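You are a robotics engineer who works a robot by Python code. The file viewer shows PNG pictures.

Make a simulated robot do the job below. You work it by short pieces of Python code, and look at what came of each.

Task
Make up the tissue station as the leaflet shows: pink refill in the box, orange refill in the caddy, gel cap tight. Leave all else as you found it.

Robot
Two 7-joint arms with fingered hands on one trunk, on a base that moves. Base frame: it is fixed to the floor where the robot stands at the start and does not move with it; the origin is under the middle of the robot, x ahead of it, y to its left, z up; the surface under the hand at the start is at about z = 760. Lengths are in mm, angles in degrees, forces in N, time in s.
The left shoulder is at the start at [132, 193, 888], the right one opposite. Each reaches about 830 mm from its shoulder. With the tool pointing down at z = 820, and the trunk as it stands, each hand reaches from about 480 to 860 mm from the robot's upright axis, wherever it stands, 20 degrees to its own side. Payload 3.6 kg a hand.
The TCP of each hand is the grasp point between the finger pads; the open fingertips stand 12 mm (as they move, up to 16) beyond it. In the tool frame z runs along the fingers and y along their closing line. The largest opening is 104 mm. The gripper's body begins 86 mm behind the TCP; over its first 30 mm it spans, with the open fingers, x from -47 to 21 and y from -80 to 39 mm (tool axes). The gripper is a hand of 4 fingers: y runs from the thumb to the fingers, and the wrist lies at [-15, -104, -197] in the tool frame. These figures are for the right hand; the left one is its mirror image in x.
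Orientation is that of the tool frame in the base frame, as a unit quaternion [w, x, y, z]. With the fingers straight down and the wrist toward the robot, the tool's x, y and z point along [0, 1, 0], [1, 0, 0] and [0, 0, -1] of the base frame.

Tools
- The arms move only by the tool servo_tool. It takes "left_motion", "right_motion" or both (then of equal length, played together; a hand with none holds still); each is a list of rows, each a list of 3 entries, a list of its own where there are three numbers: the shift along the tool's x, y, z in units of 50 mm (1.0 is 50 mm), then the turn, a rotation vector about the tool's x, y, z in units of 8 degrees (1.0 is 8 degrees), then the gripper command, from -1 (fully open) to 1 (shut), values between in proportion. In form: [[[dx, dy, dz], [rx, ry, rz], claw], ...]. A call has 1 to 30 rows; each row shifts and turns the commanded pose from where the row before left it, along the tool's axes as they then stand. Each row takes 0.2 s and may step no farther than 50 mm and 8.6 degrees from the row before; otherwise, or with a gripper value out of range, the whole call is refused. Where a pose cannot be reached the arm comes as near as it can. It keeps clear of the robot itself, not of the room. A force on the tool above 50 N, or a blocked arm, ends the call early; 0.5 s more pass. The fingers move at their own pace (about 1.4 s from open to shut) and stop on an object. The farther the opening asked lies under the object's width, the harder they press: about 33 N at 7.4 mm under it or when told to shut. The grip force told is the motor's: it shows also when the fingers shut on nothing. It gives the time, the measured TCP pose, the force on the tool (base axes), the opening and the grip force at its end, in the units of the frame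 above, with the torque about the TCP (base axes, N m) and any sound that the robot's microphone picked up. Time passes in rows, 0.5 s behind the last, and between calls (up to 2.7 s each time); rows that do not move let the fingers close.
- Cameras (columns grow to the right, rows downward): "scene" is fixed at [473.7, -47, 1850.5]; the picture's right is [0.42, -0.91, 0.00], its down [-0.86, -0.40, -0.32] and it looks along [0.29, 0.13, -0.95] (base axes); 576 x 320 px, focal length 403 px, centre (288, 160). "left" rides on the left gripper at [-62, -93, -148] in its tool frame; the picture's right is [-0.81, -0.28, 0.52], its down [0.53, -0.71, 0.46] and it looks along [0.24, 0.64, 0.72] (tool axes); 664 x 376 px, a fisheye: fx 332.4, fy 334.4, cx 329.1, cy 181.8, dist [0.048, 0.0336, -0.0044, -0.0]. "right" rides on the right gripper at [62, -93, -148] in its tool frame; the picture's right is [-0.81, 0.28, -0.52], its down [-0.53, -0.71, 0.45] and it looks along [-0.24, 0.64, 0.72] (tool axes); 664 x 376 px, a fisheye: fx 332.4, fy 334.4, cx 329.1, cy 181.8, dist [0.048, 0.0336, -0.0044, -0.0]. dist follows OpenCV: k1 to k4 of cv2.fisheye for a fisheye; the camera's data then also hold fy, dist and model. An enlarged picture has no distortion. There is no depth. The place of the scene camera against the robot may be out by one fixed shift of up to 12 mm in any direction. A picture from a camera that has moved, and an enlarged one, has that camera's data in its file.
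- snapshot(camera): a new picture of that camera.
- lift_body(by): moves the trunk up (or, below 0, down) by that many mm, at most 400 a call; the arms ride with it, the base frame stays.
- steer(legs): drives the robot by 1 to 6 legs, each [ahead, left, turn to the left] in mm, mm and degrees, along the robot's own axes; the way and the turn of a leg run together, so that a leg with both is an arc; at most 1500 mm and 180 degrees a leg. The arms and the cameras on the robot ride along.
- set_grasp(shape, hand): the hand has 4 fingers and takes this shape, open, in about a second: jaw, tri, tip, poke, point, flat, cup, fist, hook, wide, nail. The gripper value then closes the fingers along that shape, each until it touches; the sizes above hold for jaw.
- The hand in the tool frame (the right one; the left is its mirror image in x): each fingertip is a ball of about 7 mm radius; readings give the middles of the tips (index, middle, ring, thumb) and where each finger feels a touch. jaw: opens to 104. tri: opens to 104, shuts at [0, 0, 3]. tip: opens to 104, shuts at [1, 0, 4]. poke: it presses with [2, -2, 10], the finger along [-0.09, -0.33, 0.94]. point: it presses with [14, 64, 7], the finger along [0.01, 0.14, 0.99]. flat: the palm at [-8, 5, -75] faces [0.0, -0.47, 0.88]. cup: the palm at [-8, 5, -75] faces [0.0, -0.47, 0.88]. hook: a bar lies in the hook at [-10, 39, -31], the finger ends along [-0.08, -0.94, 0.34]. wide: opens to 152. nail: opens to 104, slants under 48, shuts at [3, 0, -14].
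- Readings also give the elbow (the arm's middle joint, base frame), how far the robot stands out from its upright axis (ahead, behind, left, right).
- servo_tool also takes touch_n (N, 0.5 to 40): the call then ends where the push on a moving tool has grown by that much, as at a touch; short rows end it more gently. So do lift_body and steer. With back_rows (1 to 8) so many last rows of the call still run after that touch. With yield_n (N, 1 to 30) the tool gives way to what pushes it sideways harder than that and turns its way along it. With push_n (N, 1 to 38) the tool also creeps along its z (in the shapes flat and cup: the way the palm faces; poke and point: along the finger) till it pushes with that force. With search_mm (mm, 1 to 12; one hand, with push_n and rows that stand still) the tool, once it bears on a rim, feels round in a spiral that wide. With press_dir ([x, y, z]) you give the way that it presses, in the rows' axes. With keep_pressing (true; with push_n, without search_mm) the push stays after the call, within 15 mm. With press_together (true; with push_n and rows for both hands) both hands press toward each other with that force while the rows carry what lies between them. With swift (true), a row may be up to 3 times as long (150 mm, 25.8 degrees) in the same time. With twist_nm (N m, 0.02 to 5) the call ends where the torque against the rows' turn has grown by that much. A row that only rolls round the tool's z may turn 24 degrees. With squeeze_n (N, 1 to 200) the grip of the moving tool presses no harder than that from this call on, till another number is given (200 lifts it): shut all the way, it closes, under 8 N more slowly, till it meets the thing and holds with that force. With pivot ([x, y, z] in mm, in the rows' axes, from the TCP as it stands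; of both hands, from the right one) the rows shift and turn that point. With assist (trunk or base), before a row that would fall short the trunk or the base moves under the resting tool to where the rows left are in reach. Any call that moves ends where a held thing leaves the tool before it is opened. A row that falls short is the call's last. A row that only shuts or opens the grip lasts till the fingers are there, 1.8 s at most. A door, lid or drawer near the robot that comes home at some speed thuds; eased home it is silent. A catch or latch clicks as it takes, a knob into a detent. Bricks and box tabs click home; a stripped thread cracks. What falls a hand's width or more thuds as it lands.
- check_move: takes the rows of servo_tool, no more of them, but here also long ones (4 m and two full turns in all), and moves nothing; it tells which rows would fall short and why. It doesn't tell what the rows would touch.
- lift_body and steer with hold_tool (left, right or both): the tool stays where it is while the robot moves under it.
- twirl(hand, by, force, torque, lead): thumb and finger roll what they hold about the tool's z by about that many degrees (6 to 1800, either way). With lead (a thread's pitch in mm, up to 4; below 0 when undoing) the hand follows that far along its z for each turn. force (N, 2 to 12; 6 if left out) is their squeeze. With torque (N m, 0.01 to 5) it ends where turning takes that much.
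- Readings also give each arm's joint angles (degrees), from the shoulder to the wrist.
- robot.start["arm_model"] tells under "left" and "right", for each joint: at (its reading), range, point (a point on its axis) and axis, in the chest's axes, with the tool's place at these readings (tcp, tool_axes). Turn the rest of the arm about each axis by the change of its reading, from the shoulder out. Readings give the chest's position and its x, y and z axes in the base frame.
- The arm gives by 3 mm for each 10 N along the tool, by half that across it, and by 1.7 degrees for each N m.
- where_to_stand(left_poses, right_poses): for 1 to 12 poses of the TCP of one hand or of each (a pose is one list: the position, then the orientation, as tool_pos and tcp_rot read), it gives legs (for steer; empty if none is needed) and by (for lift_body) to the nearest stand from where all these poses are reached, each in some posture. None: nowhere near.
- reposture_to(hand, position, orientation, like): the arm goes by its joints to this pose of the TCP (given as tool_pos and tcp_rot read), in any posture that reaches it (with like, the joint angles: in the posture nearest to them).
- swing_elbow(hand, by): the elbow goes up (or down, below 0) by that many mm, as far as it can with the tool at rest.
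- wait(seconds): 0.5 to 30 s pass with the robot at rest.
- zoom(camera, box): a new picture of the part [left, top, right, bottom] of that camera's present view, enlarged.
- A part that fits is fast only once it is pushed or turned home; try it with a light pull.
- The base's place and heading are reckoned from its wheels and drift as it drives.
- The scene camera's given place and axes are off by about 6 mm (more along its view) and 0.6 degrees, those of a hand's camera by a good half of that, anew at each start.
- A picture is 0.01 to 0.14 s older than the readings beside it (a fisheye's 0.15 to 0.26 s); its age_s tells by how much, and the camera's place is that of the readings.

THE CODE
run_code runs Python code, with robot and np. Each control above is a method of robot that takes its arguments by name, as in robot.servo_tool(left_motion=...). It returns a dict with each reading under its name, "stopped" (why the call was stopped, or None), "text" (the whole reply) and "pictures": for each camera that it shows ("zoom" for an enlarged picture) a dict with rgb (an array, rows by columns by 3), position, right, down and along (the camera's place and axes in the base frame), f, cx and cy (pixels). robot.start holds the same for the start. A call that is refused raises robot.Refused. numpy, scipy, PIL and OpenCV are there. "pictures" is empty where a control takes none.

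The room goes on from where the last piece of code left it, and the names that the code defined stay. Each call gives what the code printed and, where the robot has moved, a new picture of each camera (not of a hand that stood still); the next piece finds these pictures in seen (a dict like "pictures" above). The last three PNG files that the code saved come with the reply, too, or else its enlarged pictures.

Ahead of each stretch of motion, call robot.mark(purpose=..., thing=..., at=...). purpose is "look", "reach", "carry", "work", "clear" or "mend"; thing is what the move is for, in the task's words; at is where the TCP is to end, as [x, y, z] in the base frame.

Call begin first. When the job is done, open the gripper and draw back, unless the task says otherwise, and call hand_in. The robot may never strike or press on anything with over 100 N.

Request:
begin()

```text
The code runs in /workdir/runs/start0.
t: 0.0
left_tool_pos: [372.5, 472.5, 944.2]
left_tcp_rot: [0.001, 0.707, 0.707, 0.0]
left_ft_force: [0.0, 1.0, 0.0]
left_moment: [-0.01, 0.0, 0.01]
left_width: 104.2
left_grasp_force: 0.1
left_shape: jaw
left_fingertips: [[-5.6, 57.4, 2.8], [10.3, 58.8, 4.0], [27.9, 59.8, 0.5], [0.3, -59.2, 1.8]]
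left_joint angles: [25.6, 84.2, 80.5, 104.9, 93.4, -115.2, 10.2]
left_elbow: [137.8, 504.6, 885.0]
right_tool_pos: [556.8, 51.5, 995.1]
right_tcp_rot: [0.001, 0.707, 0.708, 0.001]
right_ft_force: [0.3, -0.9, -0.2]
right_moment: [0.03, -0.03, 0.01]
right_width: 103.4
right_grasp_force: 0.1
right_shape: jaw
right_fingertips: [[5.9, 57.4, 3.2], [-11.2, 58.3, 4.8], [-28.3, 59.3, 0.2], [-0.4, -58.7, 2.3]]
right_joint angles: [156.4, 5.2, -59.3, 80.0, 68.8, -115.2, 66.1]
right_elbow: [415.8, -195.2, 1022.3]
trunk travel left (down, up): [-125.0, 411.0]
robot x, y, heading: [-0.1, -0.7, 0.0]
stands out: [633.0, 299.0, 580.0, 268.0]
chest position: [117.7, 0.9, 901.2]
chest axes: [[0.722, 0.0, -0.6919], [0.0, 1.0, 0.0], [0.6919, 0.0, 0.722]]
at 0 s; pictures: scene, right, left
```

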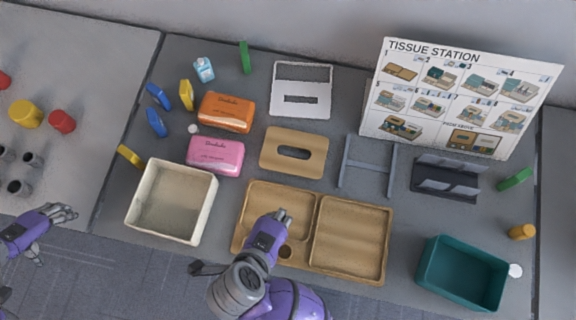

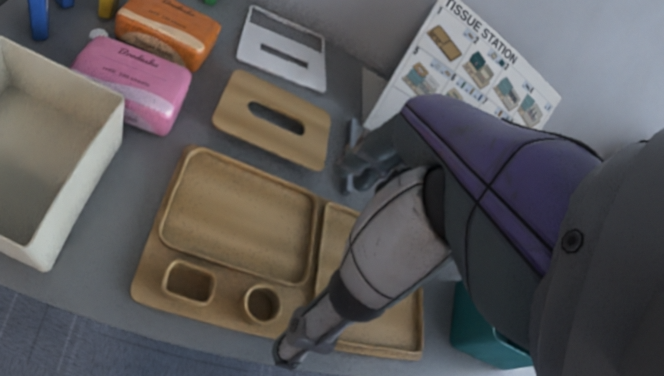

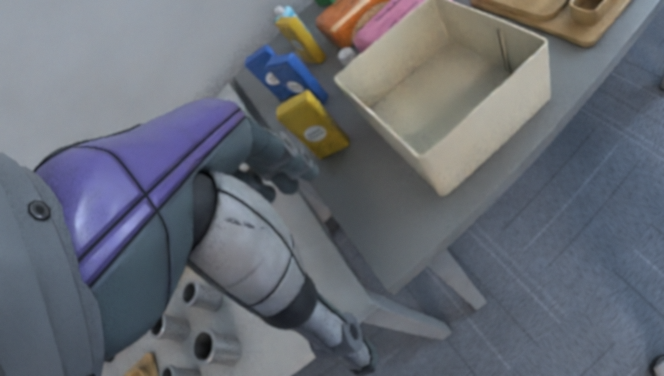

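```python
import numpy as np, cv2
from PIL import Image
def save(p,name,s=1):
    im=Image.fromarray(np.asarray(p['rgb']).astype('uint8'))
    if s!=1: im=im.resize((int(im.width*s),int(im.height*s)),Image.LANCZOS)
    im.save(name)
r=robot.zoom(camera='scene',box=[355,30,570,165])
p=r['pictures']['zoom'];print(p['rgb'].shape, {k:v for k,v in p.items() if k!='rgb'})
save(p,'a.png',2)
print(robot.start.keys())
print(robot.start['arm_model'])
print(r['text'])
```

```text
(320, 576, 3) {'position': array([ 473.7,  -47. , 1850.5]), 'right': array([ 0.4204, -0.9073,  0.    ]), 'down': array([-0.8603, -0.3986, -0.3179]), 'along': array([ 0.2884,  0.1337, -0.9481]), 'f': 955.3, 'cx': -106.7, 'cy': 308.1, 'age_s': 0.096}
dict_keys(['stopped', 'text', 't', 'left_tool_pos', 'left_tcp_rot', 'left_ft_force', 'left_moment', 'left_width', 'left_grasp_force', 'left_shape', 'left_fingertips', 'left_joint angles', 'left_elbow', 'right_tool_pos', 'right_tcp_rot', 'right_ft_force', 'right_moment', 'right_width', 'right_grasp_force', 'right_shape', 'right_fingertips', 'right_joint angles', 'right_elbow', 'trunk travel left (down, up)', 'robot x, y, heading', 'stands out', 'chest position', 'chest axes', 'pictures', 'arm_model'])
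{'left': {'at': [25.59, 84.25, 80.51, 104.93, 93.44, -115.17, 10.24], 'range': [[-66.0, 170.0], [-23.0, 147.0], [-147.0, 147.0], [2.0, 144.0], [-164.0, 164.0], [-115.0, 115.0], [-172.0, 172.0]], 'point': [[20.0, 124.6, 0.0], [20.0, 192.6, 0.0], [24.1, 285.7, -8.5], [25.5, 505.9, -0.3], [-0.9, 519.9, 91.6], [-55.2, 488.3, 277.2], [-0.9, 488.3, 268.3]], 'axis': [[0.0, -1.0, 0.0], [0.9019, 0.0, 0.4319], [-0.0433, -0.995, 0.0904], [0.9604, -0.0165, 0.2781], [0.277, 0.1609, -0.9473], [-0.0285, -0.9841, -0.1755], [-0.9871, 0.0, 0.1603]], 'slides': [False, False, False, False, False, False, False], 'tcp': [156.7, 473.3, 207.0], 'tool_axes': [[0.0, 1.0, 0.0], [0.722, -0.0001, 0.6919], [0.6919, 0.0, -0.722]]}, 'right': {'at': [156.37, 5.2, -59.29, 80.04, 68.78, -115.17, 66.06], 'range': [[-66.0, 170.0], [-23.0, 147.0], [-147.0, 147.0], [2.0, 144.0], [-164.0, 164.0], [-115.0, 115.0], [-172.0, 172.0]], 'point': [[20.0, -124.6, 0.0], [20.0, -192.6, 0.0], [57.4, -201.1, 85.4], [131.8, -195.9, 292.7], [112.2, -126.6, 357.1], [41.5, 35.5, 441.3], [95.8, 35.5, 432.6]], 'axis': [[0.0, -1.0, 0.0], [0.9161, 0.0, -0.4009], [0.3992, -0.0907, 0.9124], [-0.8062, -0.5087, 0.3022], [-0.3611, 0.8276, 0.4298], [0.1451, -0.4054, 0.9026], [0.9873, -0.0005, -0.1589]], 'slides': [False, False, False, False, False, False, False], 'tcp': [253.5, 50.4, 371.4], 'tool_axes': [[0.0005, 1.0, -0.0005], [0.7211, 0.0, 0.6928], [0.6928, -0.0007, -0.7211]]}}
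2.37 times; it has an f, cx and cy of its own
at 0 s; pictures: a.png
```

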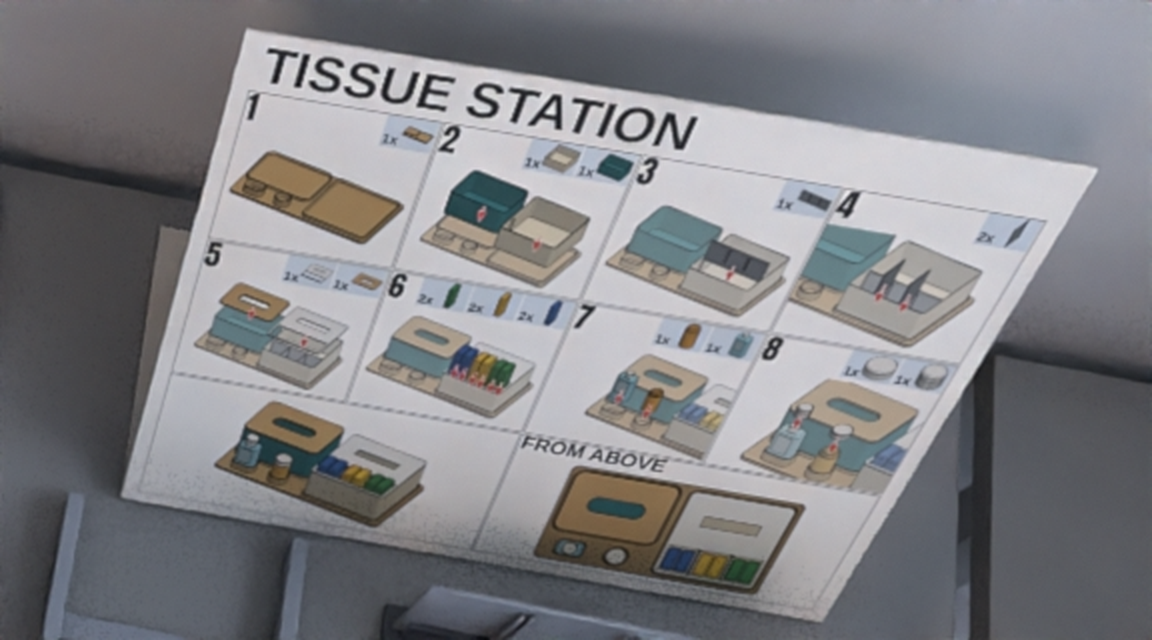

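```python
def zm(cam,box,name=None,s=2):
    r=robot.zoom(camera=cam,box=box); p=r['pictures']['zoom']
    if name: save(p,name,s)
    return p
zm('scene',[376,48,472,101],'a.png')
zm('scene',[460,60,556,113],'b.png')
zm('scene',[360,75,456,128],'c.png')
```

```text
at 0 s; pictures: a.png, b.png, c.png
```

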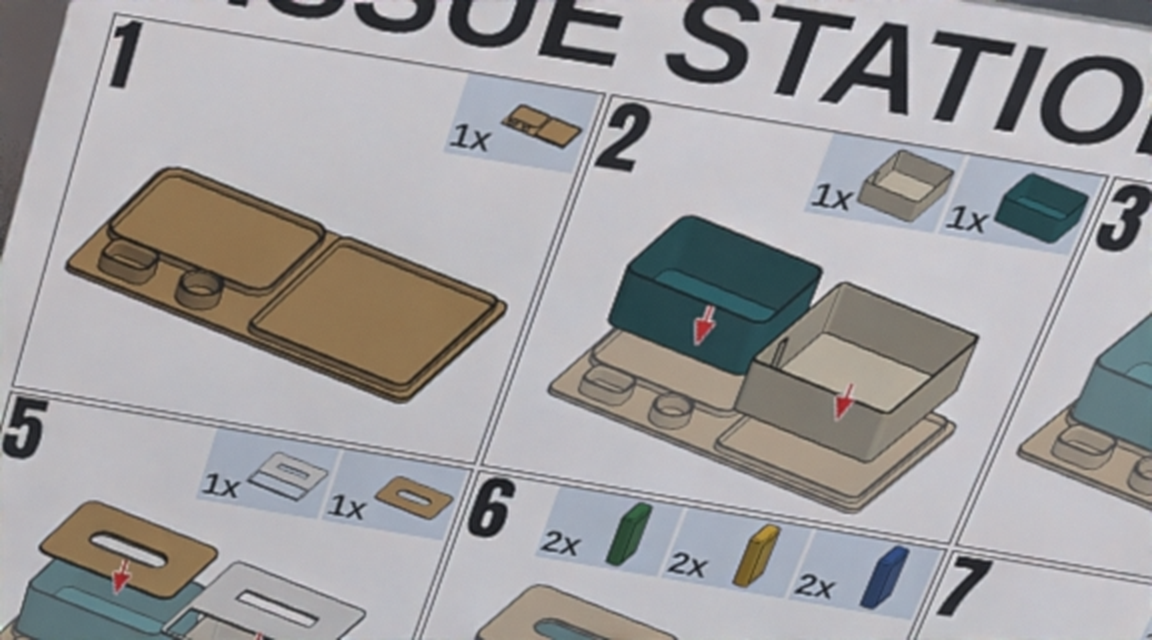

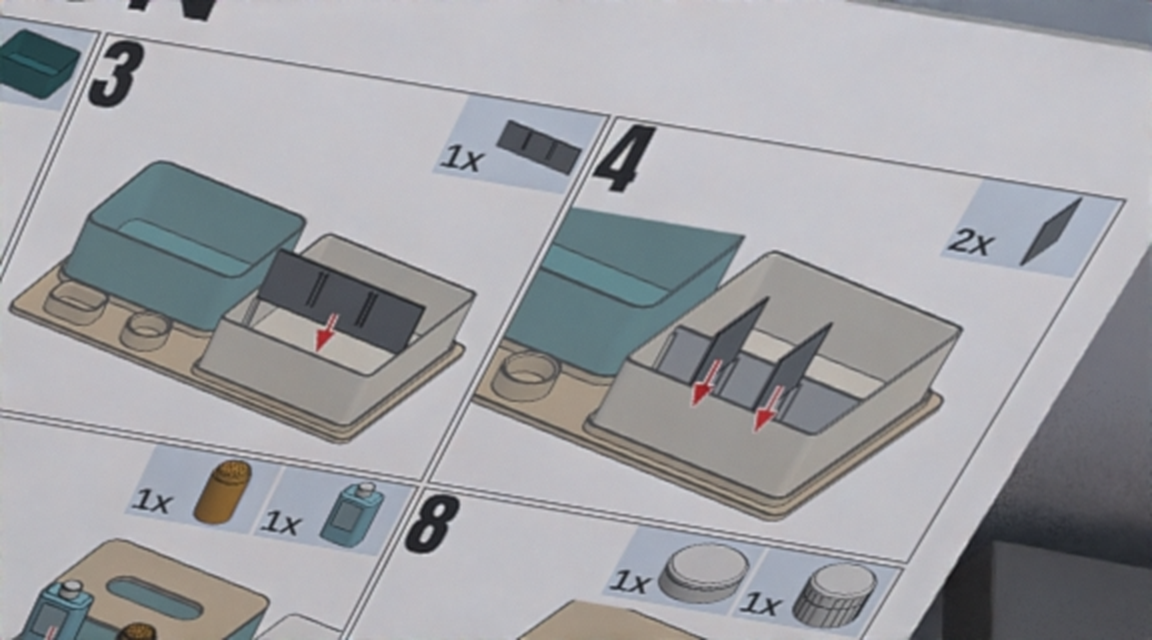

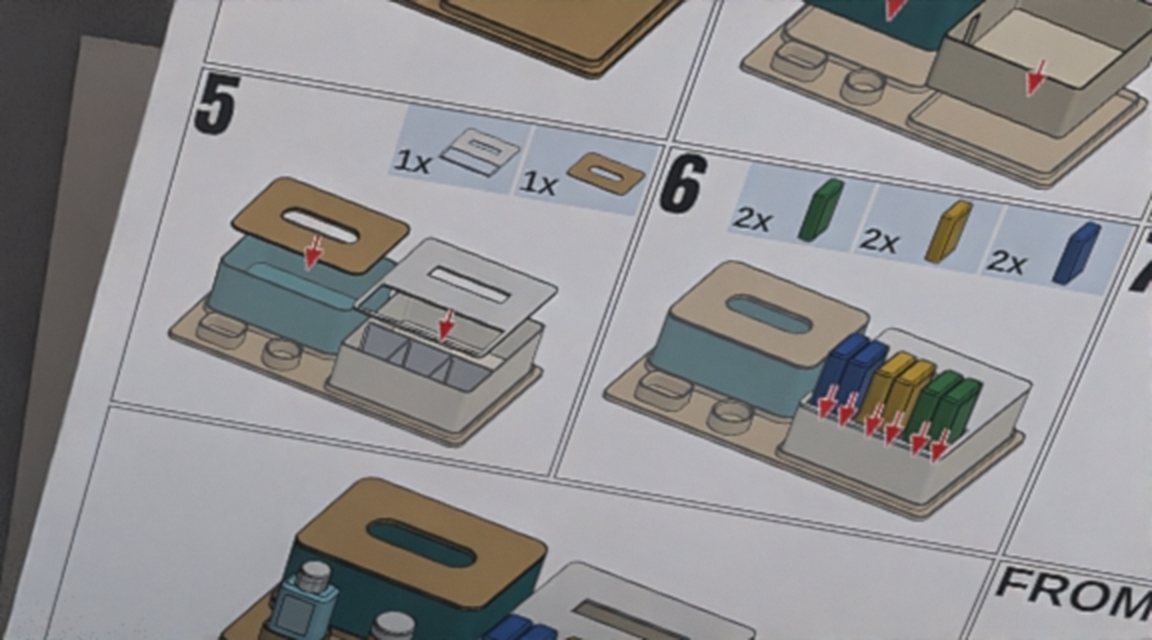

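```python
zm('scene',[445,85,541,138],'a.png')
zm('scene',[425,112,521,165],'b.png')
zm('scene',[355,100,451,153],'c.png')
```

```text
at 0 s; pictures: a.png, b.png, c.png
```

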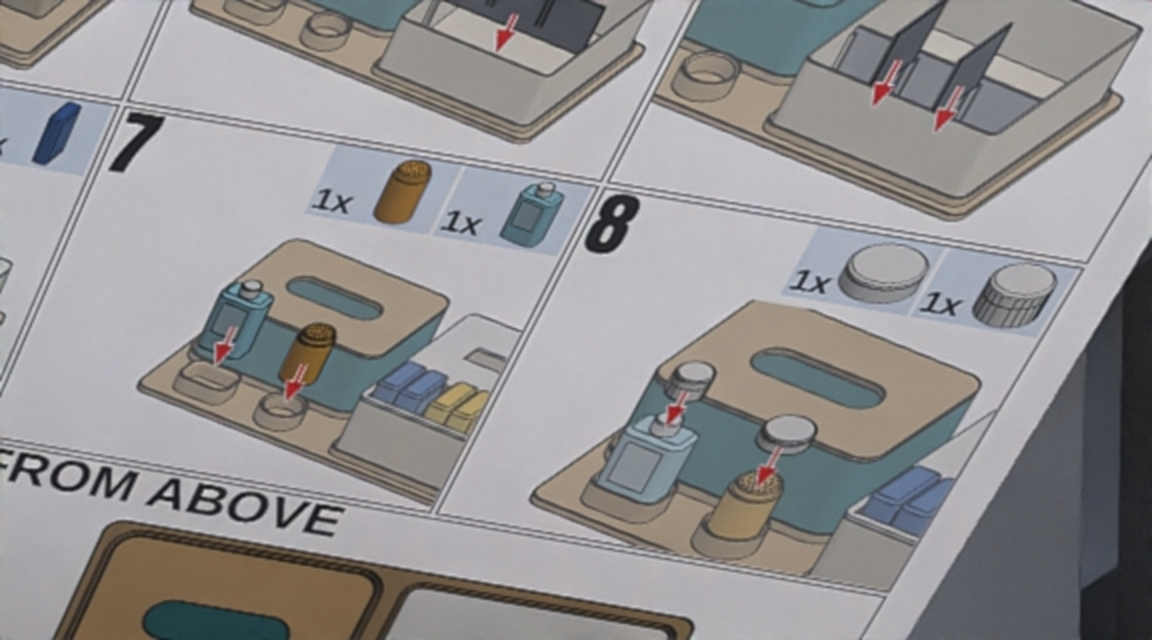

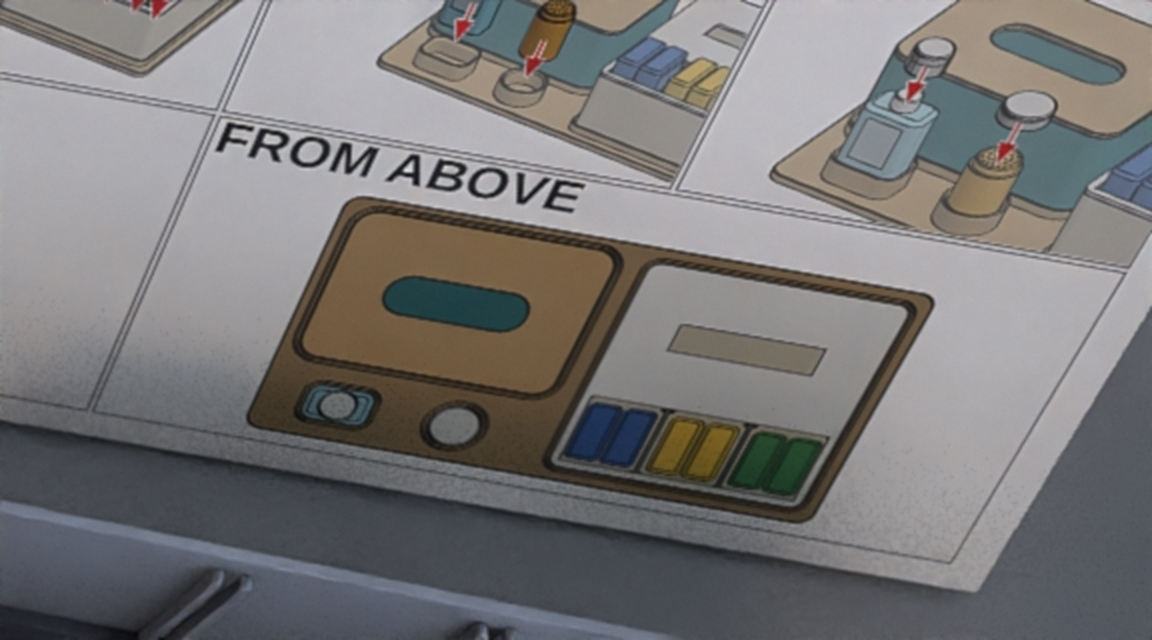

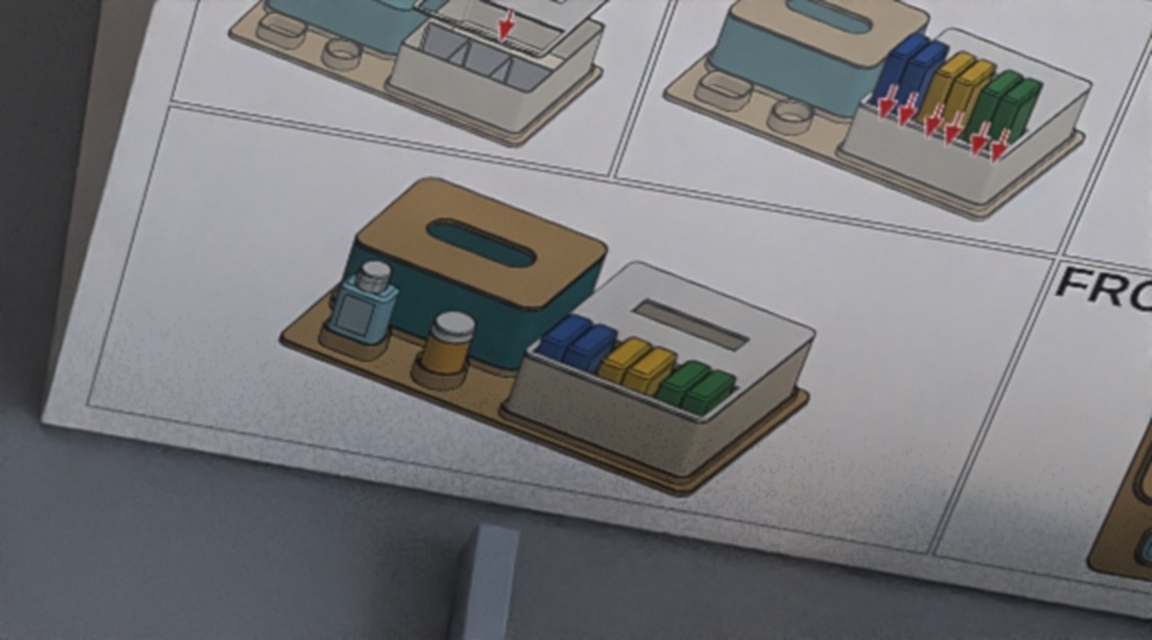

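```python
zm('scene',[100,30,292,137],'a.png')
zm('scene',[100,130,292,250],'b.png')
zm('scene',[320,120,512,227],'c.png')
```

```text
at 0 s; pictures: a.png, b.png, c.png
```

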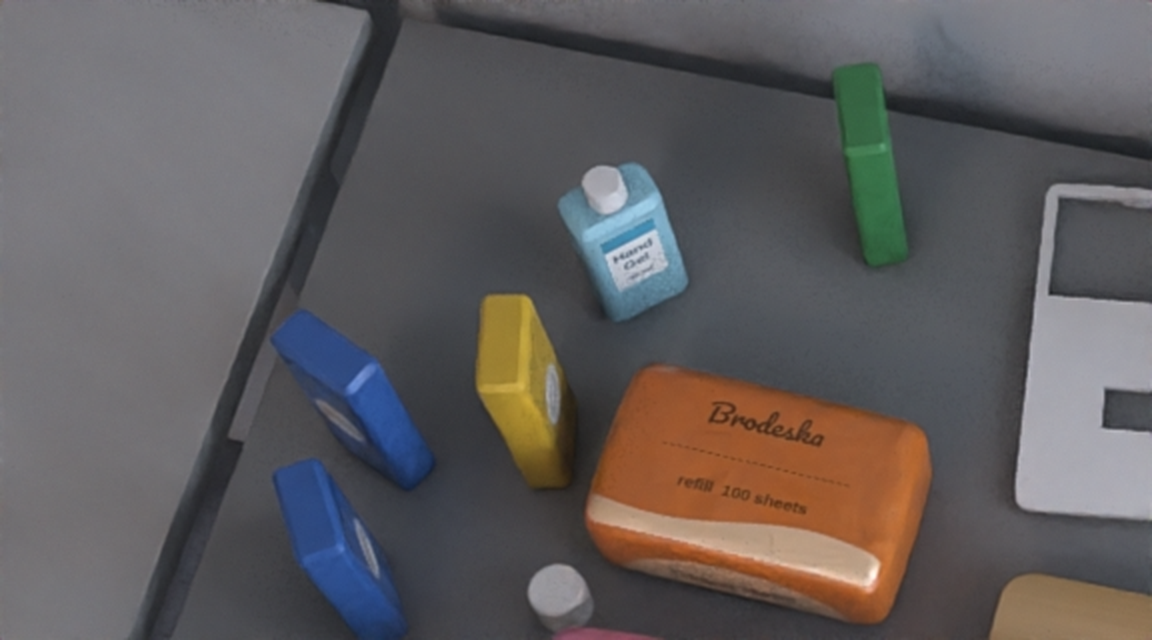

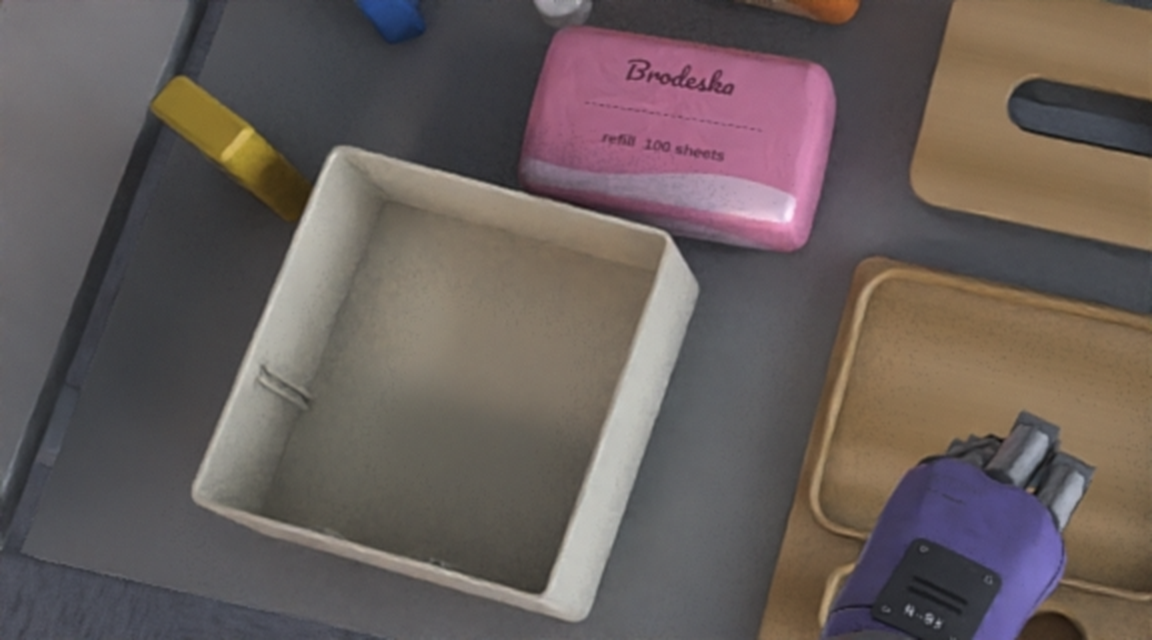

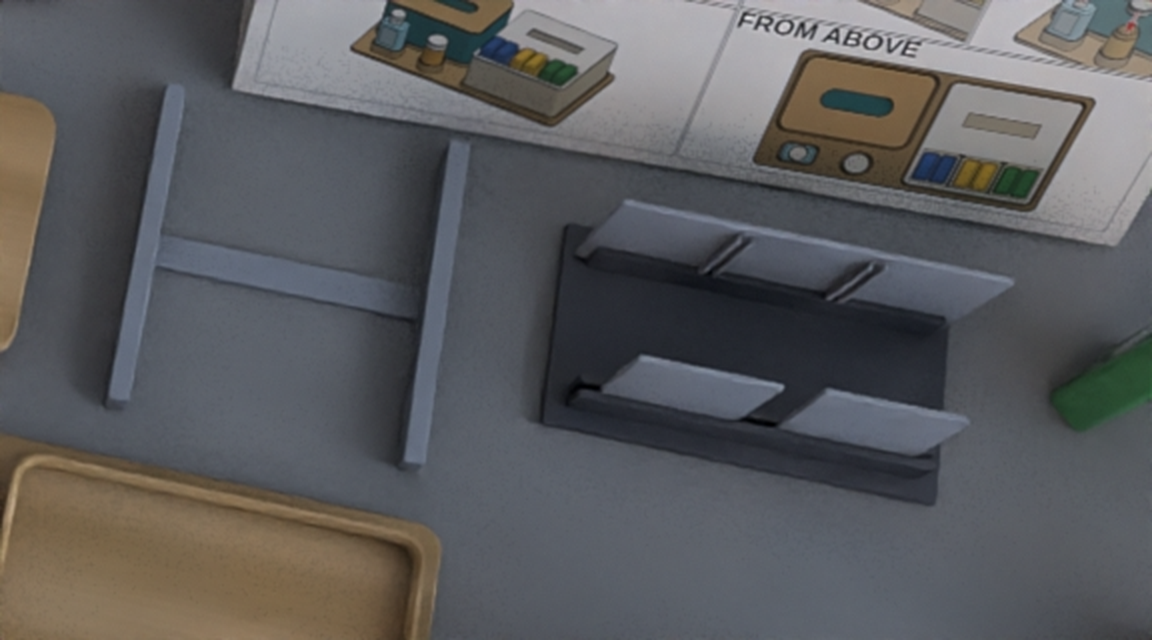

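```python
zm('scene',[384,155,576,320],'a.png')
zm('scene',[215,165,407,300],'b.png')
zm('scene',[230,50,422,185],'c.png')
```

```text
at 0 s; pictures: a.png, b.png, c.png
```

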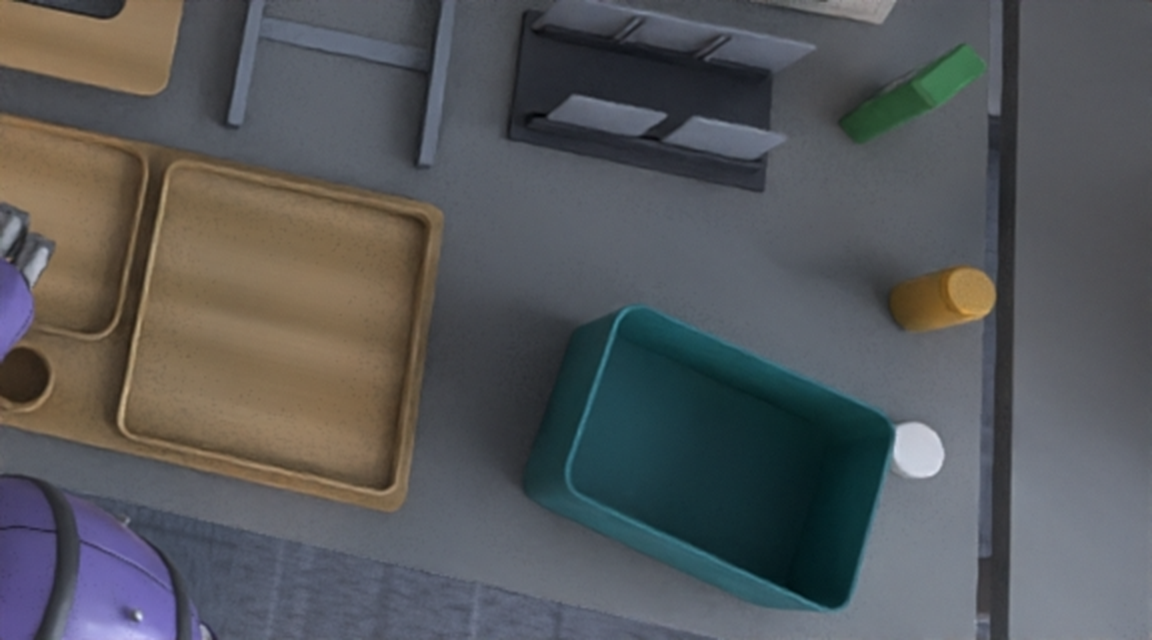

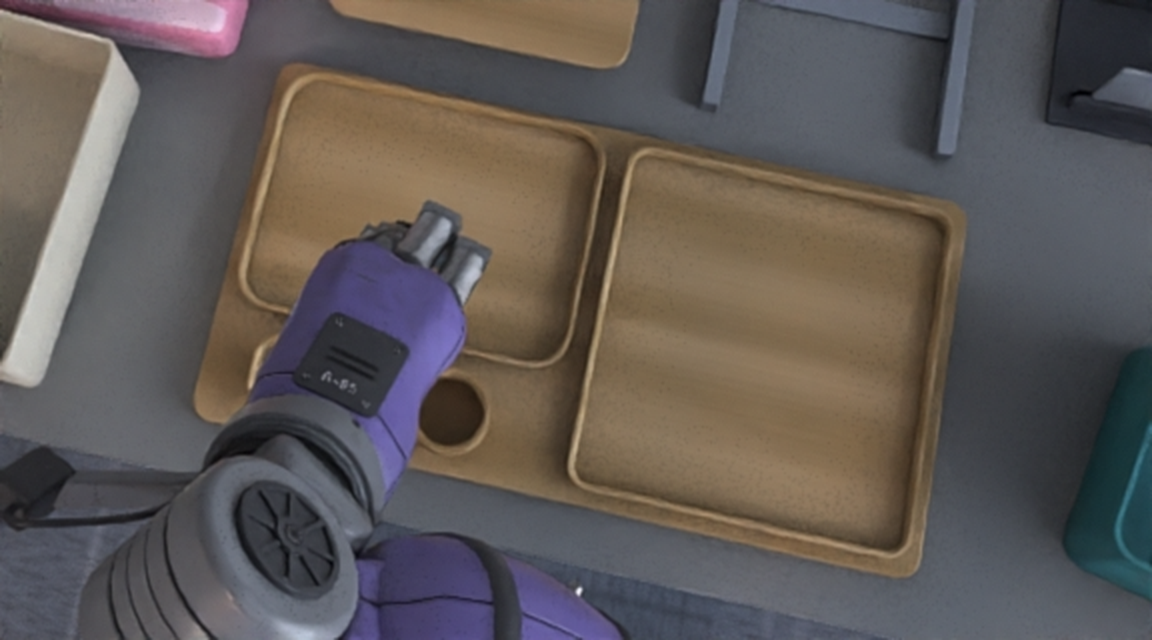

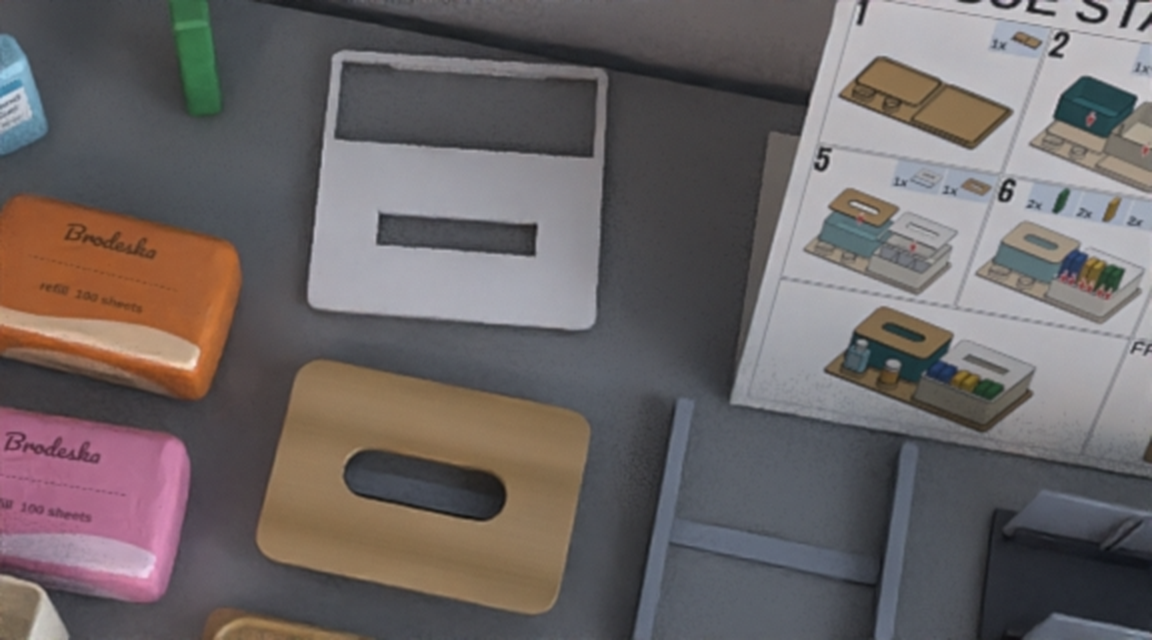

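```python
from scipy.spatial.transform import Rotation as Rot
from PIL import ImageDraw
for c in ['left','right']:
    print({k:v for k,v in robot.start['pictures'][c].items() if k!='rgb'})
p=zm('right',[100,100,400,300]);print(p['rgb'].shape,{k:v for k,v in p.items() if k!='rgb'})
def camR(p):
    M=np.array([p['right'],p['down'],p['along']],float)
    U,S,Vt=np.linalg.svd(M); return U@Vt
def proj(p,X):
    X=np.asarray(X,float); c=(X-np.asarray(p['position']))@camR(p).T
    if p.get('dist') is not None:
        r=np.hypot(c[...,0],c[...,1]); th=np.arctan2(r,c[...,2]); k=p['dist']
        td=th*(1+k[0]*th**2+k[1]*th**4+k[2]*th**6+k[3]*th**8); s=td/np.maximum(r,1e-9)
        return np.stack([p['f']*c[...,0]*s+p['cx'],p.get('fy',p['f'])*c[...,1]*s+p['cy']],-1)
    z=np.where(c[...,2]>1,c[...,2],1e-3)
    return np.stack([p['f']*c[...,0]/z+p['cx'],p.get('fy',p['f'])*c[...,1]/z+p['cy']],-1)
def ray(p,uv):
    x=(uv[0]-p['cx'])/p['f']; y=(uv[1]-p['cy'])/p.get('fy',p['f'])
    if p.get('dist') is not None:
        td=np.hypot(x,y); th=td;k=p['dist']
        for _ in range(30): th=td/(1+k[0]*th**2+k[1]*th**4+k[2]*th**6+k[3]*th**8)
        d=np.array([x/td*np.sin(th),y/td*np.sin(th),np.cos(th)])
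    else: d=np.array([x,y,1.])
    d=camR(p).T@d; return d/np.linalg.norm(d)
def onz(p,uv,z):
    d=ray(p,uv);o=np.asarray(p['position'],float); return o+d*(z-o[2])/d[2]
def tri(obs):
    A=np.zeros((3,3));b=np.zeros(3)
    for p,uv in obs:
        d=ray(p,uv);M=np.eye(3)-np.outer(d,d);A+=M;b+=M@np.asarray(p['position'],float)
    X=np.linalg.solve(A,b)
    return X,[float(np.linalg.norm(np.cross(X-np.asarray(p['position']),ray(p,uv)))) for p,uv in obs]
def mosaic(cam='scene',box=(0,0,576,320)):
    # 6x pinhole mosaic of the scene camera
    base=robot.snapshot(camera=cam)['pictures'][cam]
    S=6; W=(box[2]-box[0])*S;H=(box[3]-box[1])*S
    out=np.zeros((H,W,3),np.float32);wt=np.zeros((H,W,1),np.float32)
    P=dict(base);P['f']=base['f']*S;P['cx']=(base['cx']-box[0])*S;P['cy']=(base['cy']-box[1])*S
    xs=list(range(box[0],max(box[2]-96,box[0])+1,80))+[max(box[2]-96,0)]
    ys=list(range(box[1],max(box[3]-53,box[1])+1,44))+[max(box[3]-53,0)]
    for x in sorted(set(xs)):
        for y in sorted(set(ys)):
            q=zm(cam,[x,y,x+96,y+53]); k=P['f']/q['f']
            M=np.array([[k,0,P['cx']-k*q['cx']],[0,k,P['cy']-k*q['cy']]])
            h,w=q['rgb'].shape[:2]
            ww=np.minimum.outer(np.minimum(np.arange(h),np.arange(h)[::-1]),np.minimum(np.arange(w),np.arange(w)[::-1])).astype(np.float32)+0.01
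            a=cv2.warpAffine(np.asarray(q['rgb']).astype(np.float32),M,(W,H),borderMode=cv2.BORDER_REPLICATE);b=cv2.warpAffine(ww,M,(W,H))[...,None]
            out+=a*b;wt+=b
    P['rgb']=(out/np.maximum(wt,1e-6)).clip(0,255).astype('uint8');return P
M0=mosaic(); print(M0['rgb'].shape)
for uv in [(104,222),(512,318),(167,34),(535,108)]: print(onz(robot.start['pictures']['scene'],uv,760))
Image.fromarray(M0['rgb']).resize((1728,960),Image.LANCZOS).save('a.png')
```

```text
{'position': array([ 281.7,  411.3, 1090.1]), 'right': array([-0.2755, -0.8098, -0.518 ]), 'down': array([-0.7127,  0.5337, -0.4553]), 'along': array([ 0.6451,  0.2437, -0.7242]), 'f': 332.4, 'cx': 329.1, 'cy': 181.8, 'fy': 334.4, 'dist': array([ 0.048 ,  0.0336, -0.0044, -0.    ]), 'model': 'fisheye', 'age_s': 0.192}
{'position': array([ 463.7,  113.5, 1141.2]), 'right': array([ 0.2761, -0.8108,  0.5161]), 'down': array([-0.7118, -0.5333, -0.4571]), 'along': array([ 0.6459, -0.241 , -0.7243]), 'f': 332.4, 'cx': 329.1, 'cy': 181.8, 'fy': 334.4, 'dist': array([ 0.048 ,  0.0336, -0.0044, -0.    ]), 'model': 'fisheye', 'age_s': 0.223}
(664, 664, 3) {'position': array([ 463.7,  113.5, 1141.2]), 'right': array([ 0.2761, -0.8108,  0.5161]), 'down': array([-0.7118, -0.5333, -0.4571]), 'along': array([ 0.6459, -0.241 , -0.7243]), 'f': 633.5, 'cx': 522.1, 'cy': 288.8, 'age_s': 0.223}
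(1920, 3456, 3)
[434.45548671 485.24371081 760.        ]
[ 661.57621146 -582.62719371  760.        ]
[1027.68190192  634.90806462  760.        ]
[1263.62512952 -492.9954291   760.        ]
at 0 s; pictures: a.png
```

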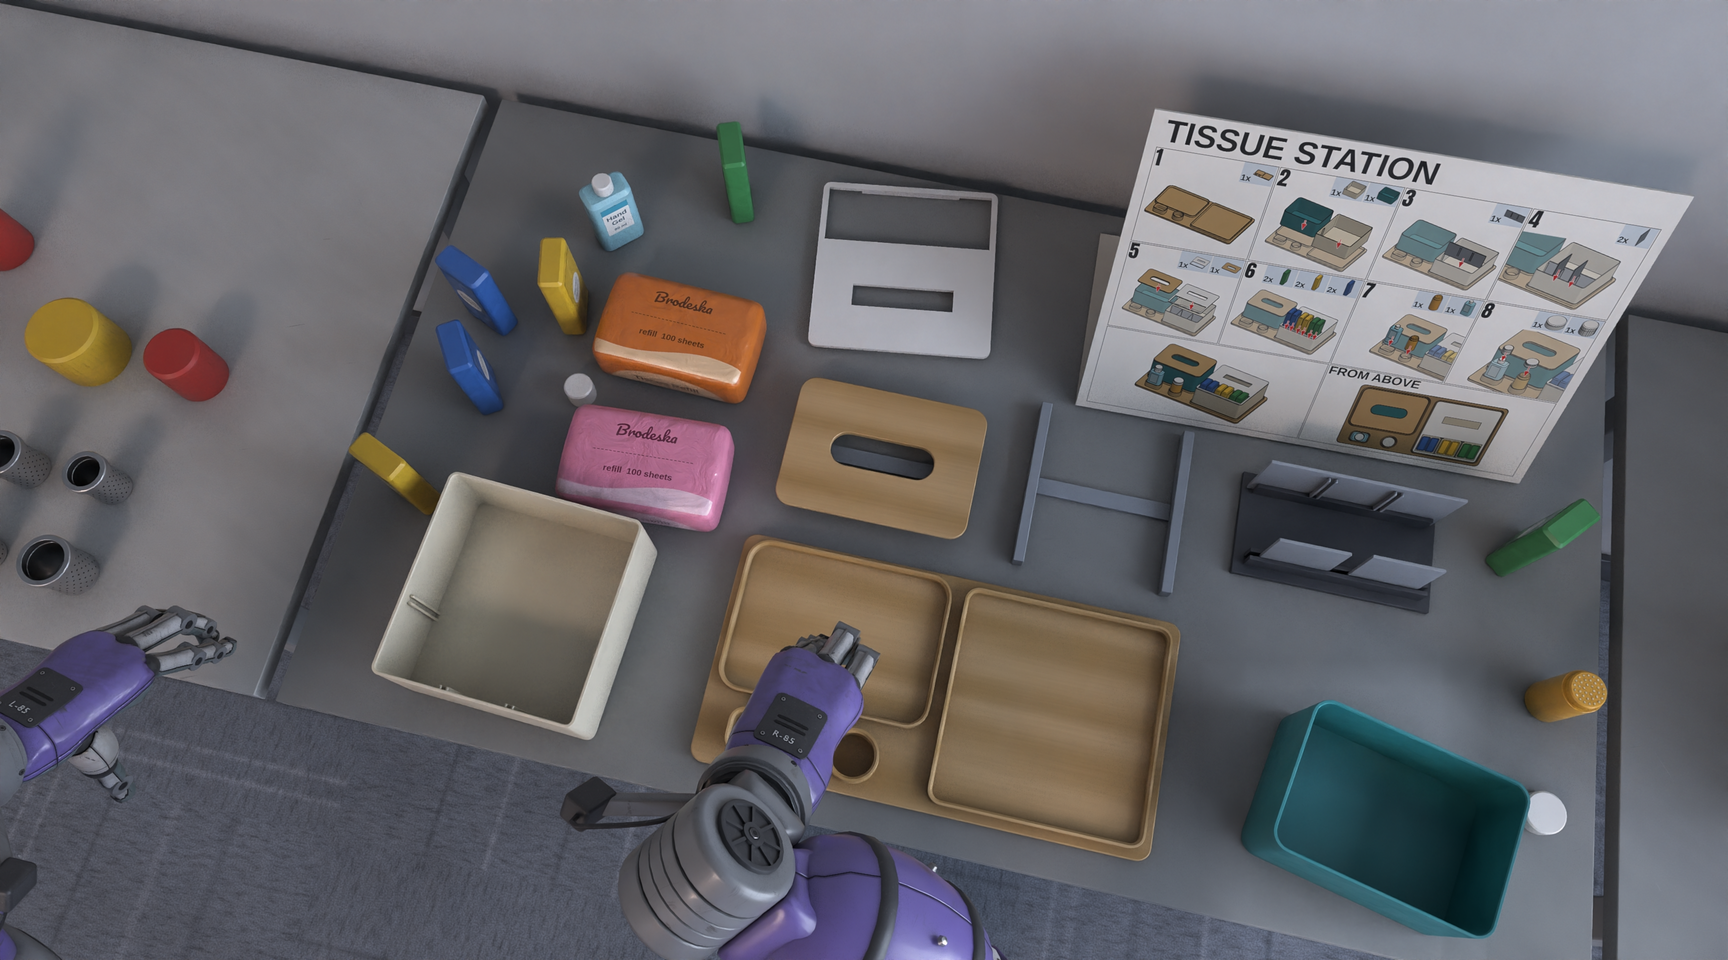

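```python
def crop(p,box,name,s=2,grid=50):
    x0,y0,x1,y1=[int(b) for b in box]
    im=Image.fromarray(np.asarray(p['rgb']).astype('uint8')).crop((x0,y0,x1,y1)).resize((int((x1-x0)*s),int((y1-y0)*s)),Image.BICUBIC)
    d=ImageDraw.Draw(im)
    if grid:
        for x in range((x0//grid+1)*grid,x1,grid):
            X=(x-x0+.5)*s; d.line([(X,0),(X,8)],fill=(255,255,0)); d.text((X+2,8),str(x),fill=(255,255,0))
            for y in range((y0//grid+1)*grid,y1,grid):
                Y=(y-y0+.5)*s; d.line([(X-2,Y),(X+2,Y)],fill=(255,0,0)); d.line([(X,Y-2),(X,Y+2)],fill=(255,0,0))
        for y in range((y0//grid+1)*grid,y1,grid):
            Y=(y-y0+.5)*s; d.line([(0,Y),(8,Y)],fill=(255,255,0)); d.text((10,Y-5),str(y),fill=(255,255,0))
    im.save(name)
crop(M0,(1560,320,2100,760),'a.png',2.4)
crop(M0,(2420,880,2980,1260),'b.png',2.5)
crop(M0,(700,900,1360,1520),'c.png',1.8)
```

```text
at 0 s; pictures: a.png, b.png, c.png
```

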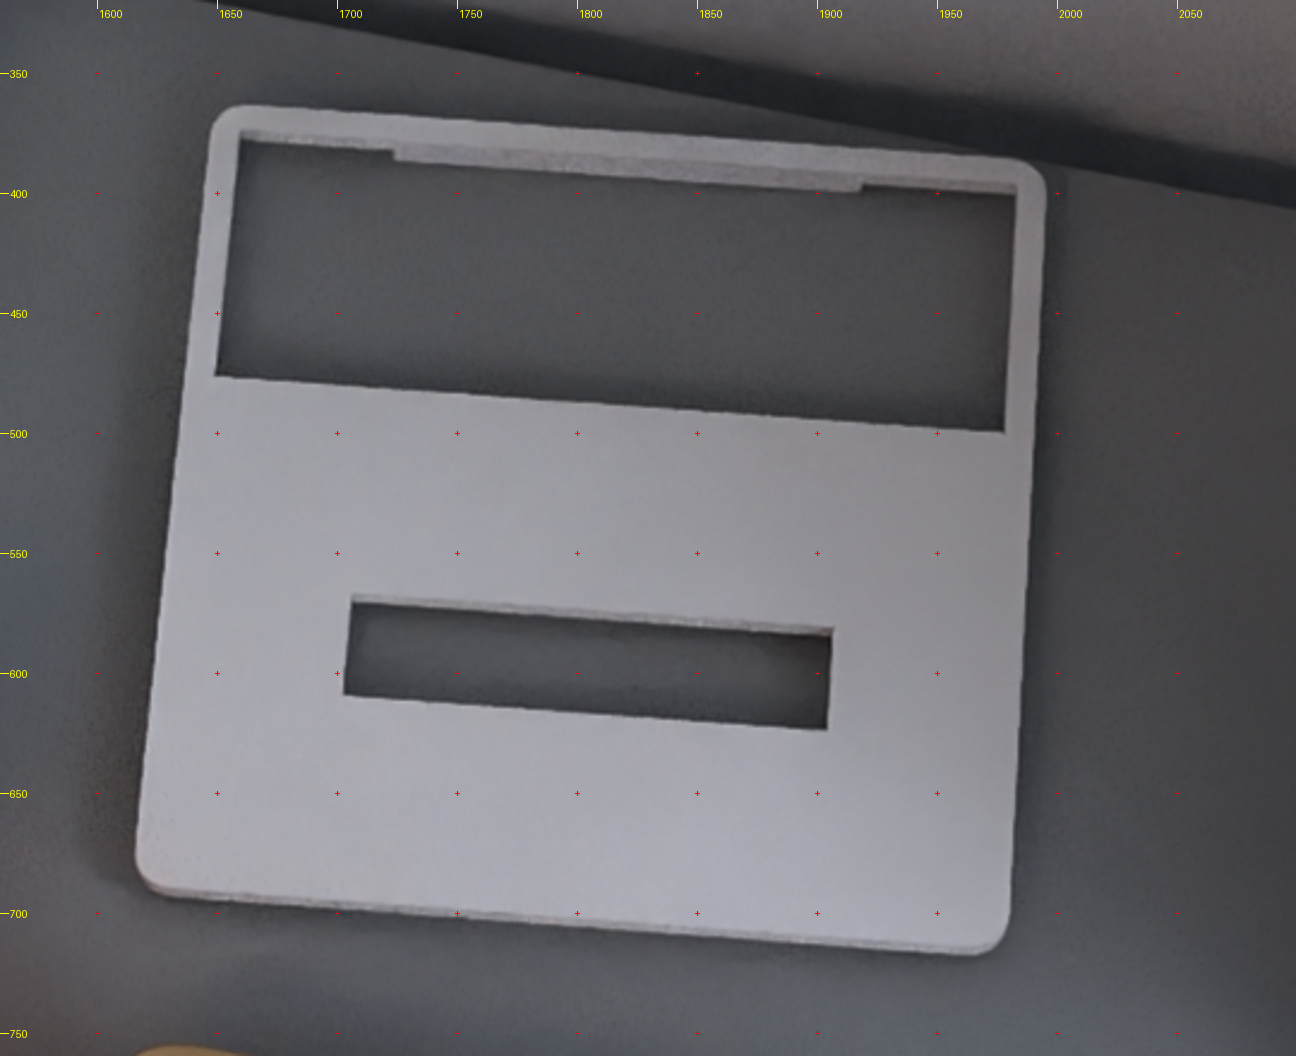

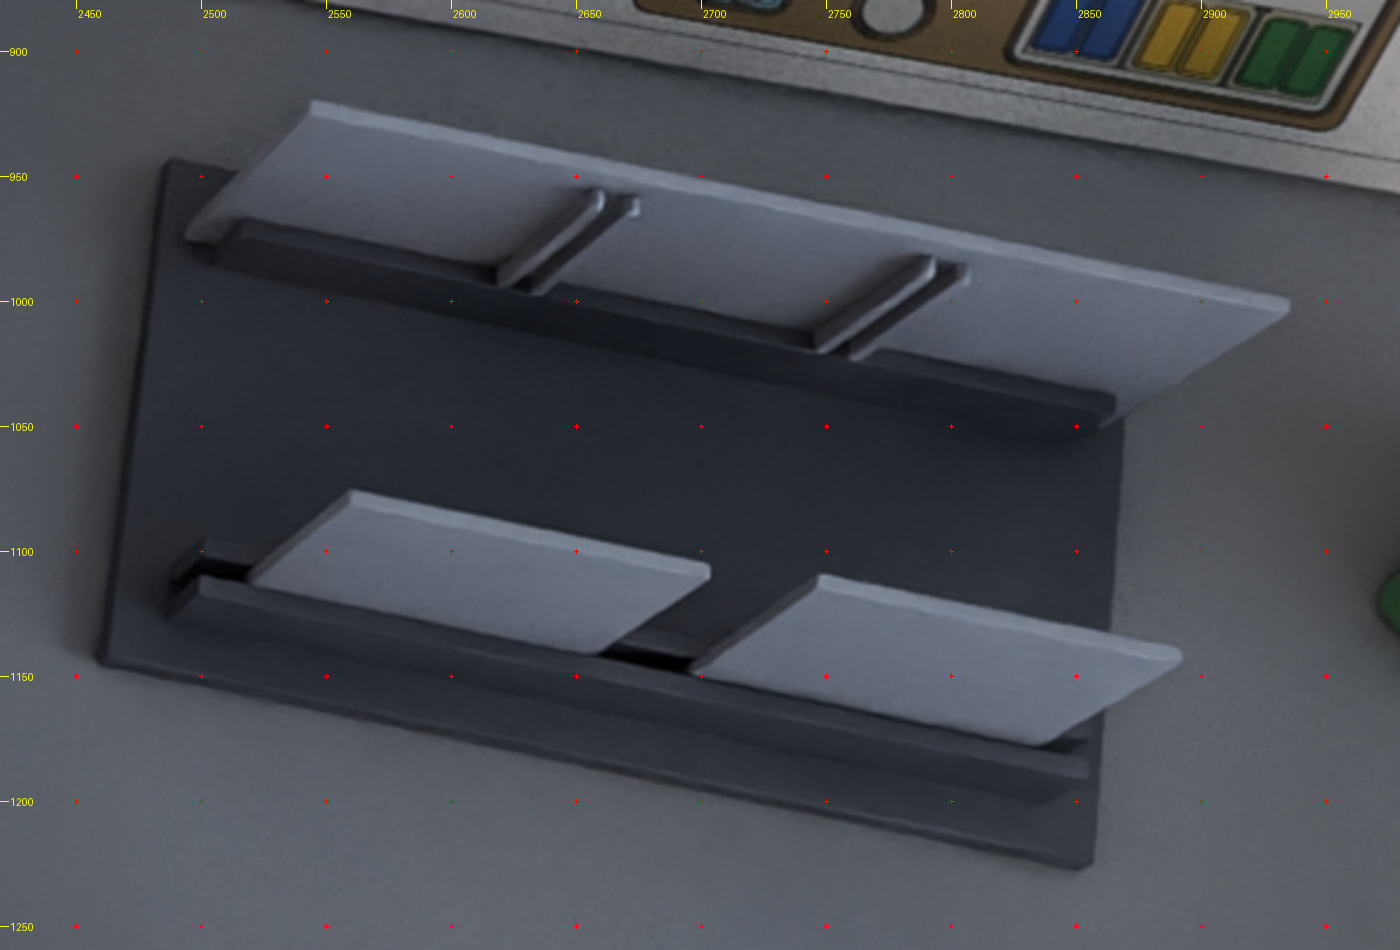

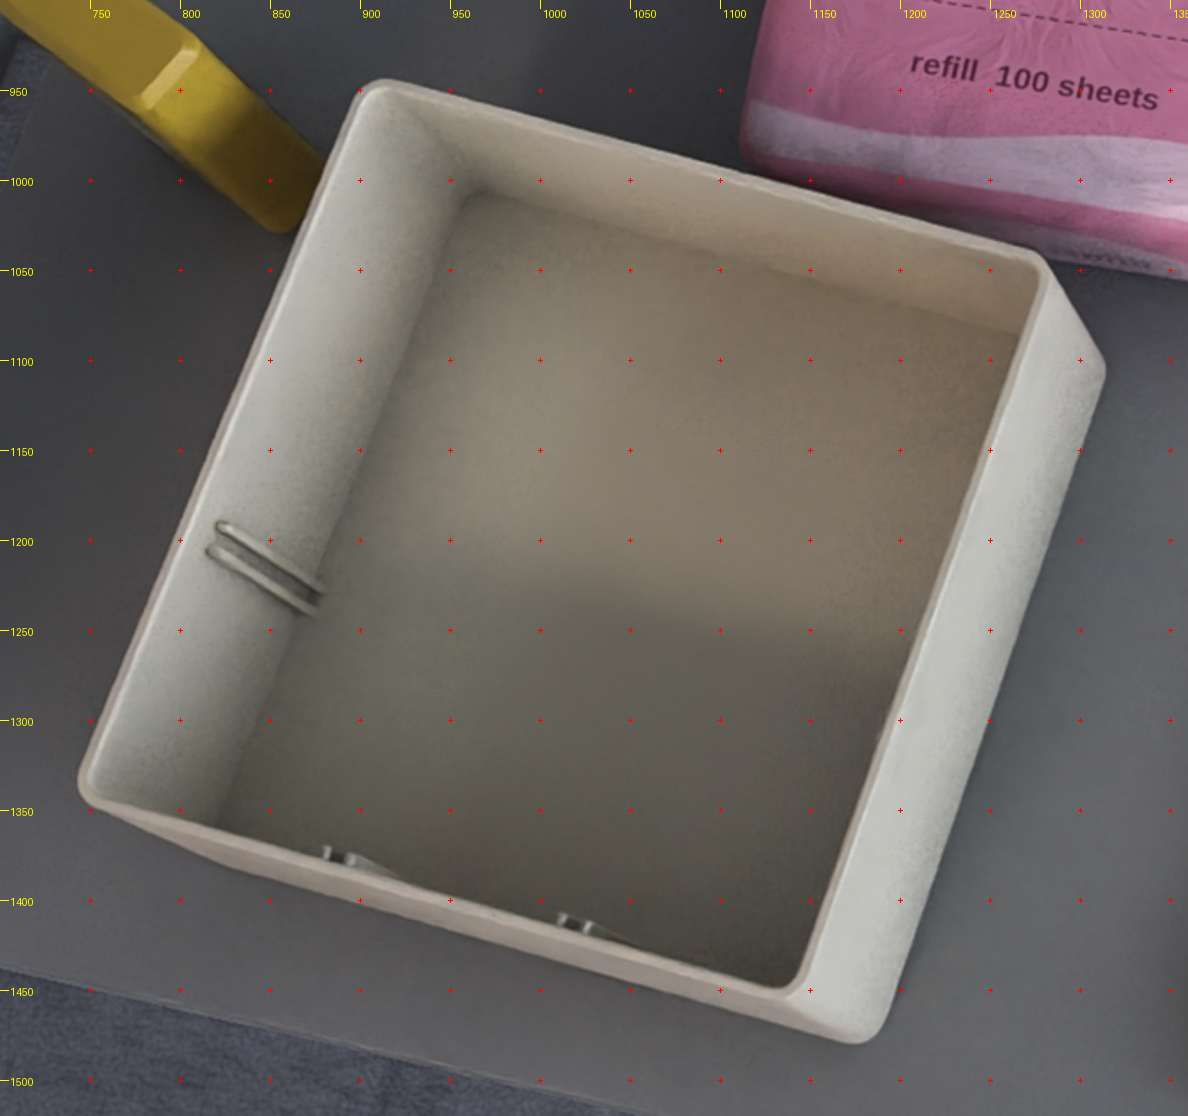

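```python
R1=zm('right',[110,120,440,376]); R2=zm('right',[40,0,360,190]); L1=zm('left',[230,0,640,230]); L2=zm('left',[280,150,664,376])
for q in (R1,R2,L1,L2): print(q['rgb'].shape,q['f'],q['along'])
crop(R1,(0,0,664,664),'a.png',1.8);crop(R2,(0,0,664,664),'b.png',1.8);crop(L1,(0,0,664,664),'c.png',1.8)
```

```text
(664, 664, 3) 547.0 [ 0.6459 -0.241  -0.7243]
(664, 664, 3) 506.6 [ 0.6459 -0.241  -0.7243]
(664, 664, 3) 392.7 [ 0.6451  0.2437 -0.7242]
(664, 664, 3) 383.8 [ 0.6451  0.2437 -0.7242]
at 0 s; pictures: a.png, b.png, c.png
```

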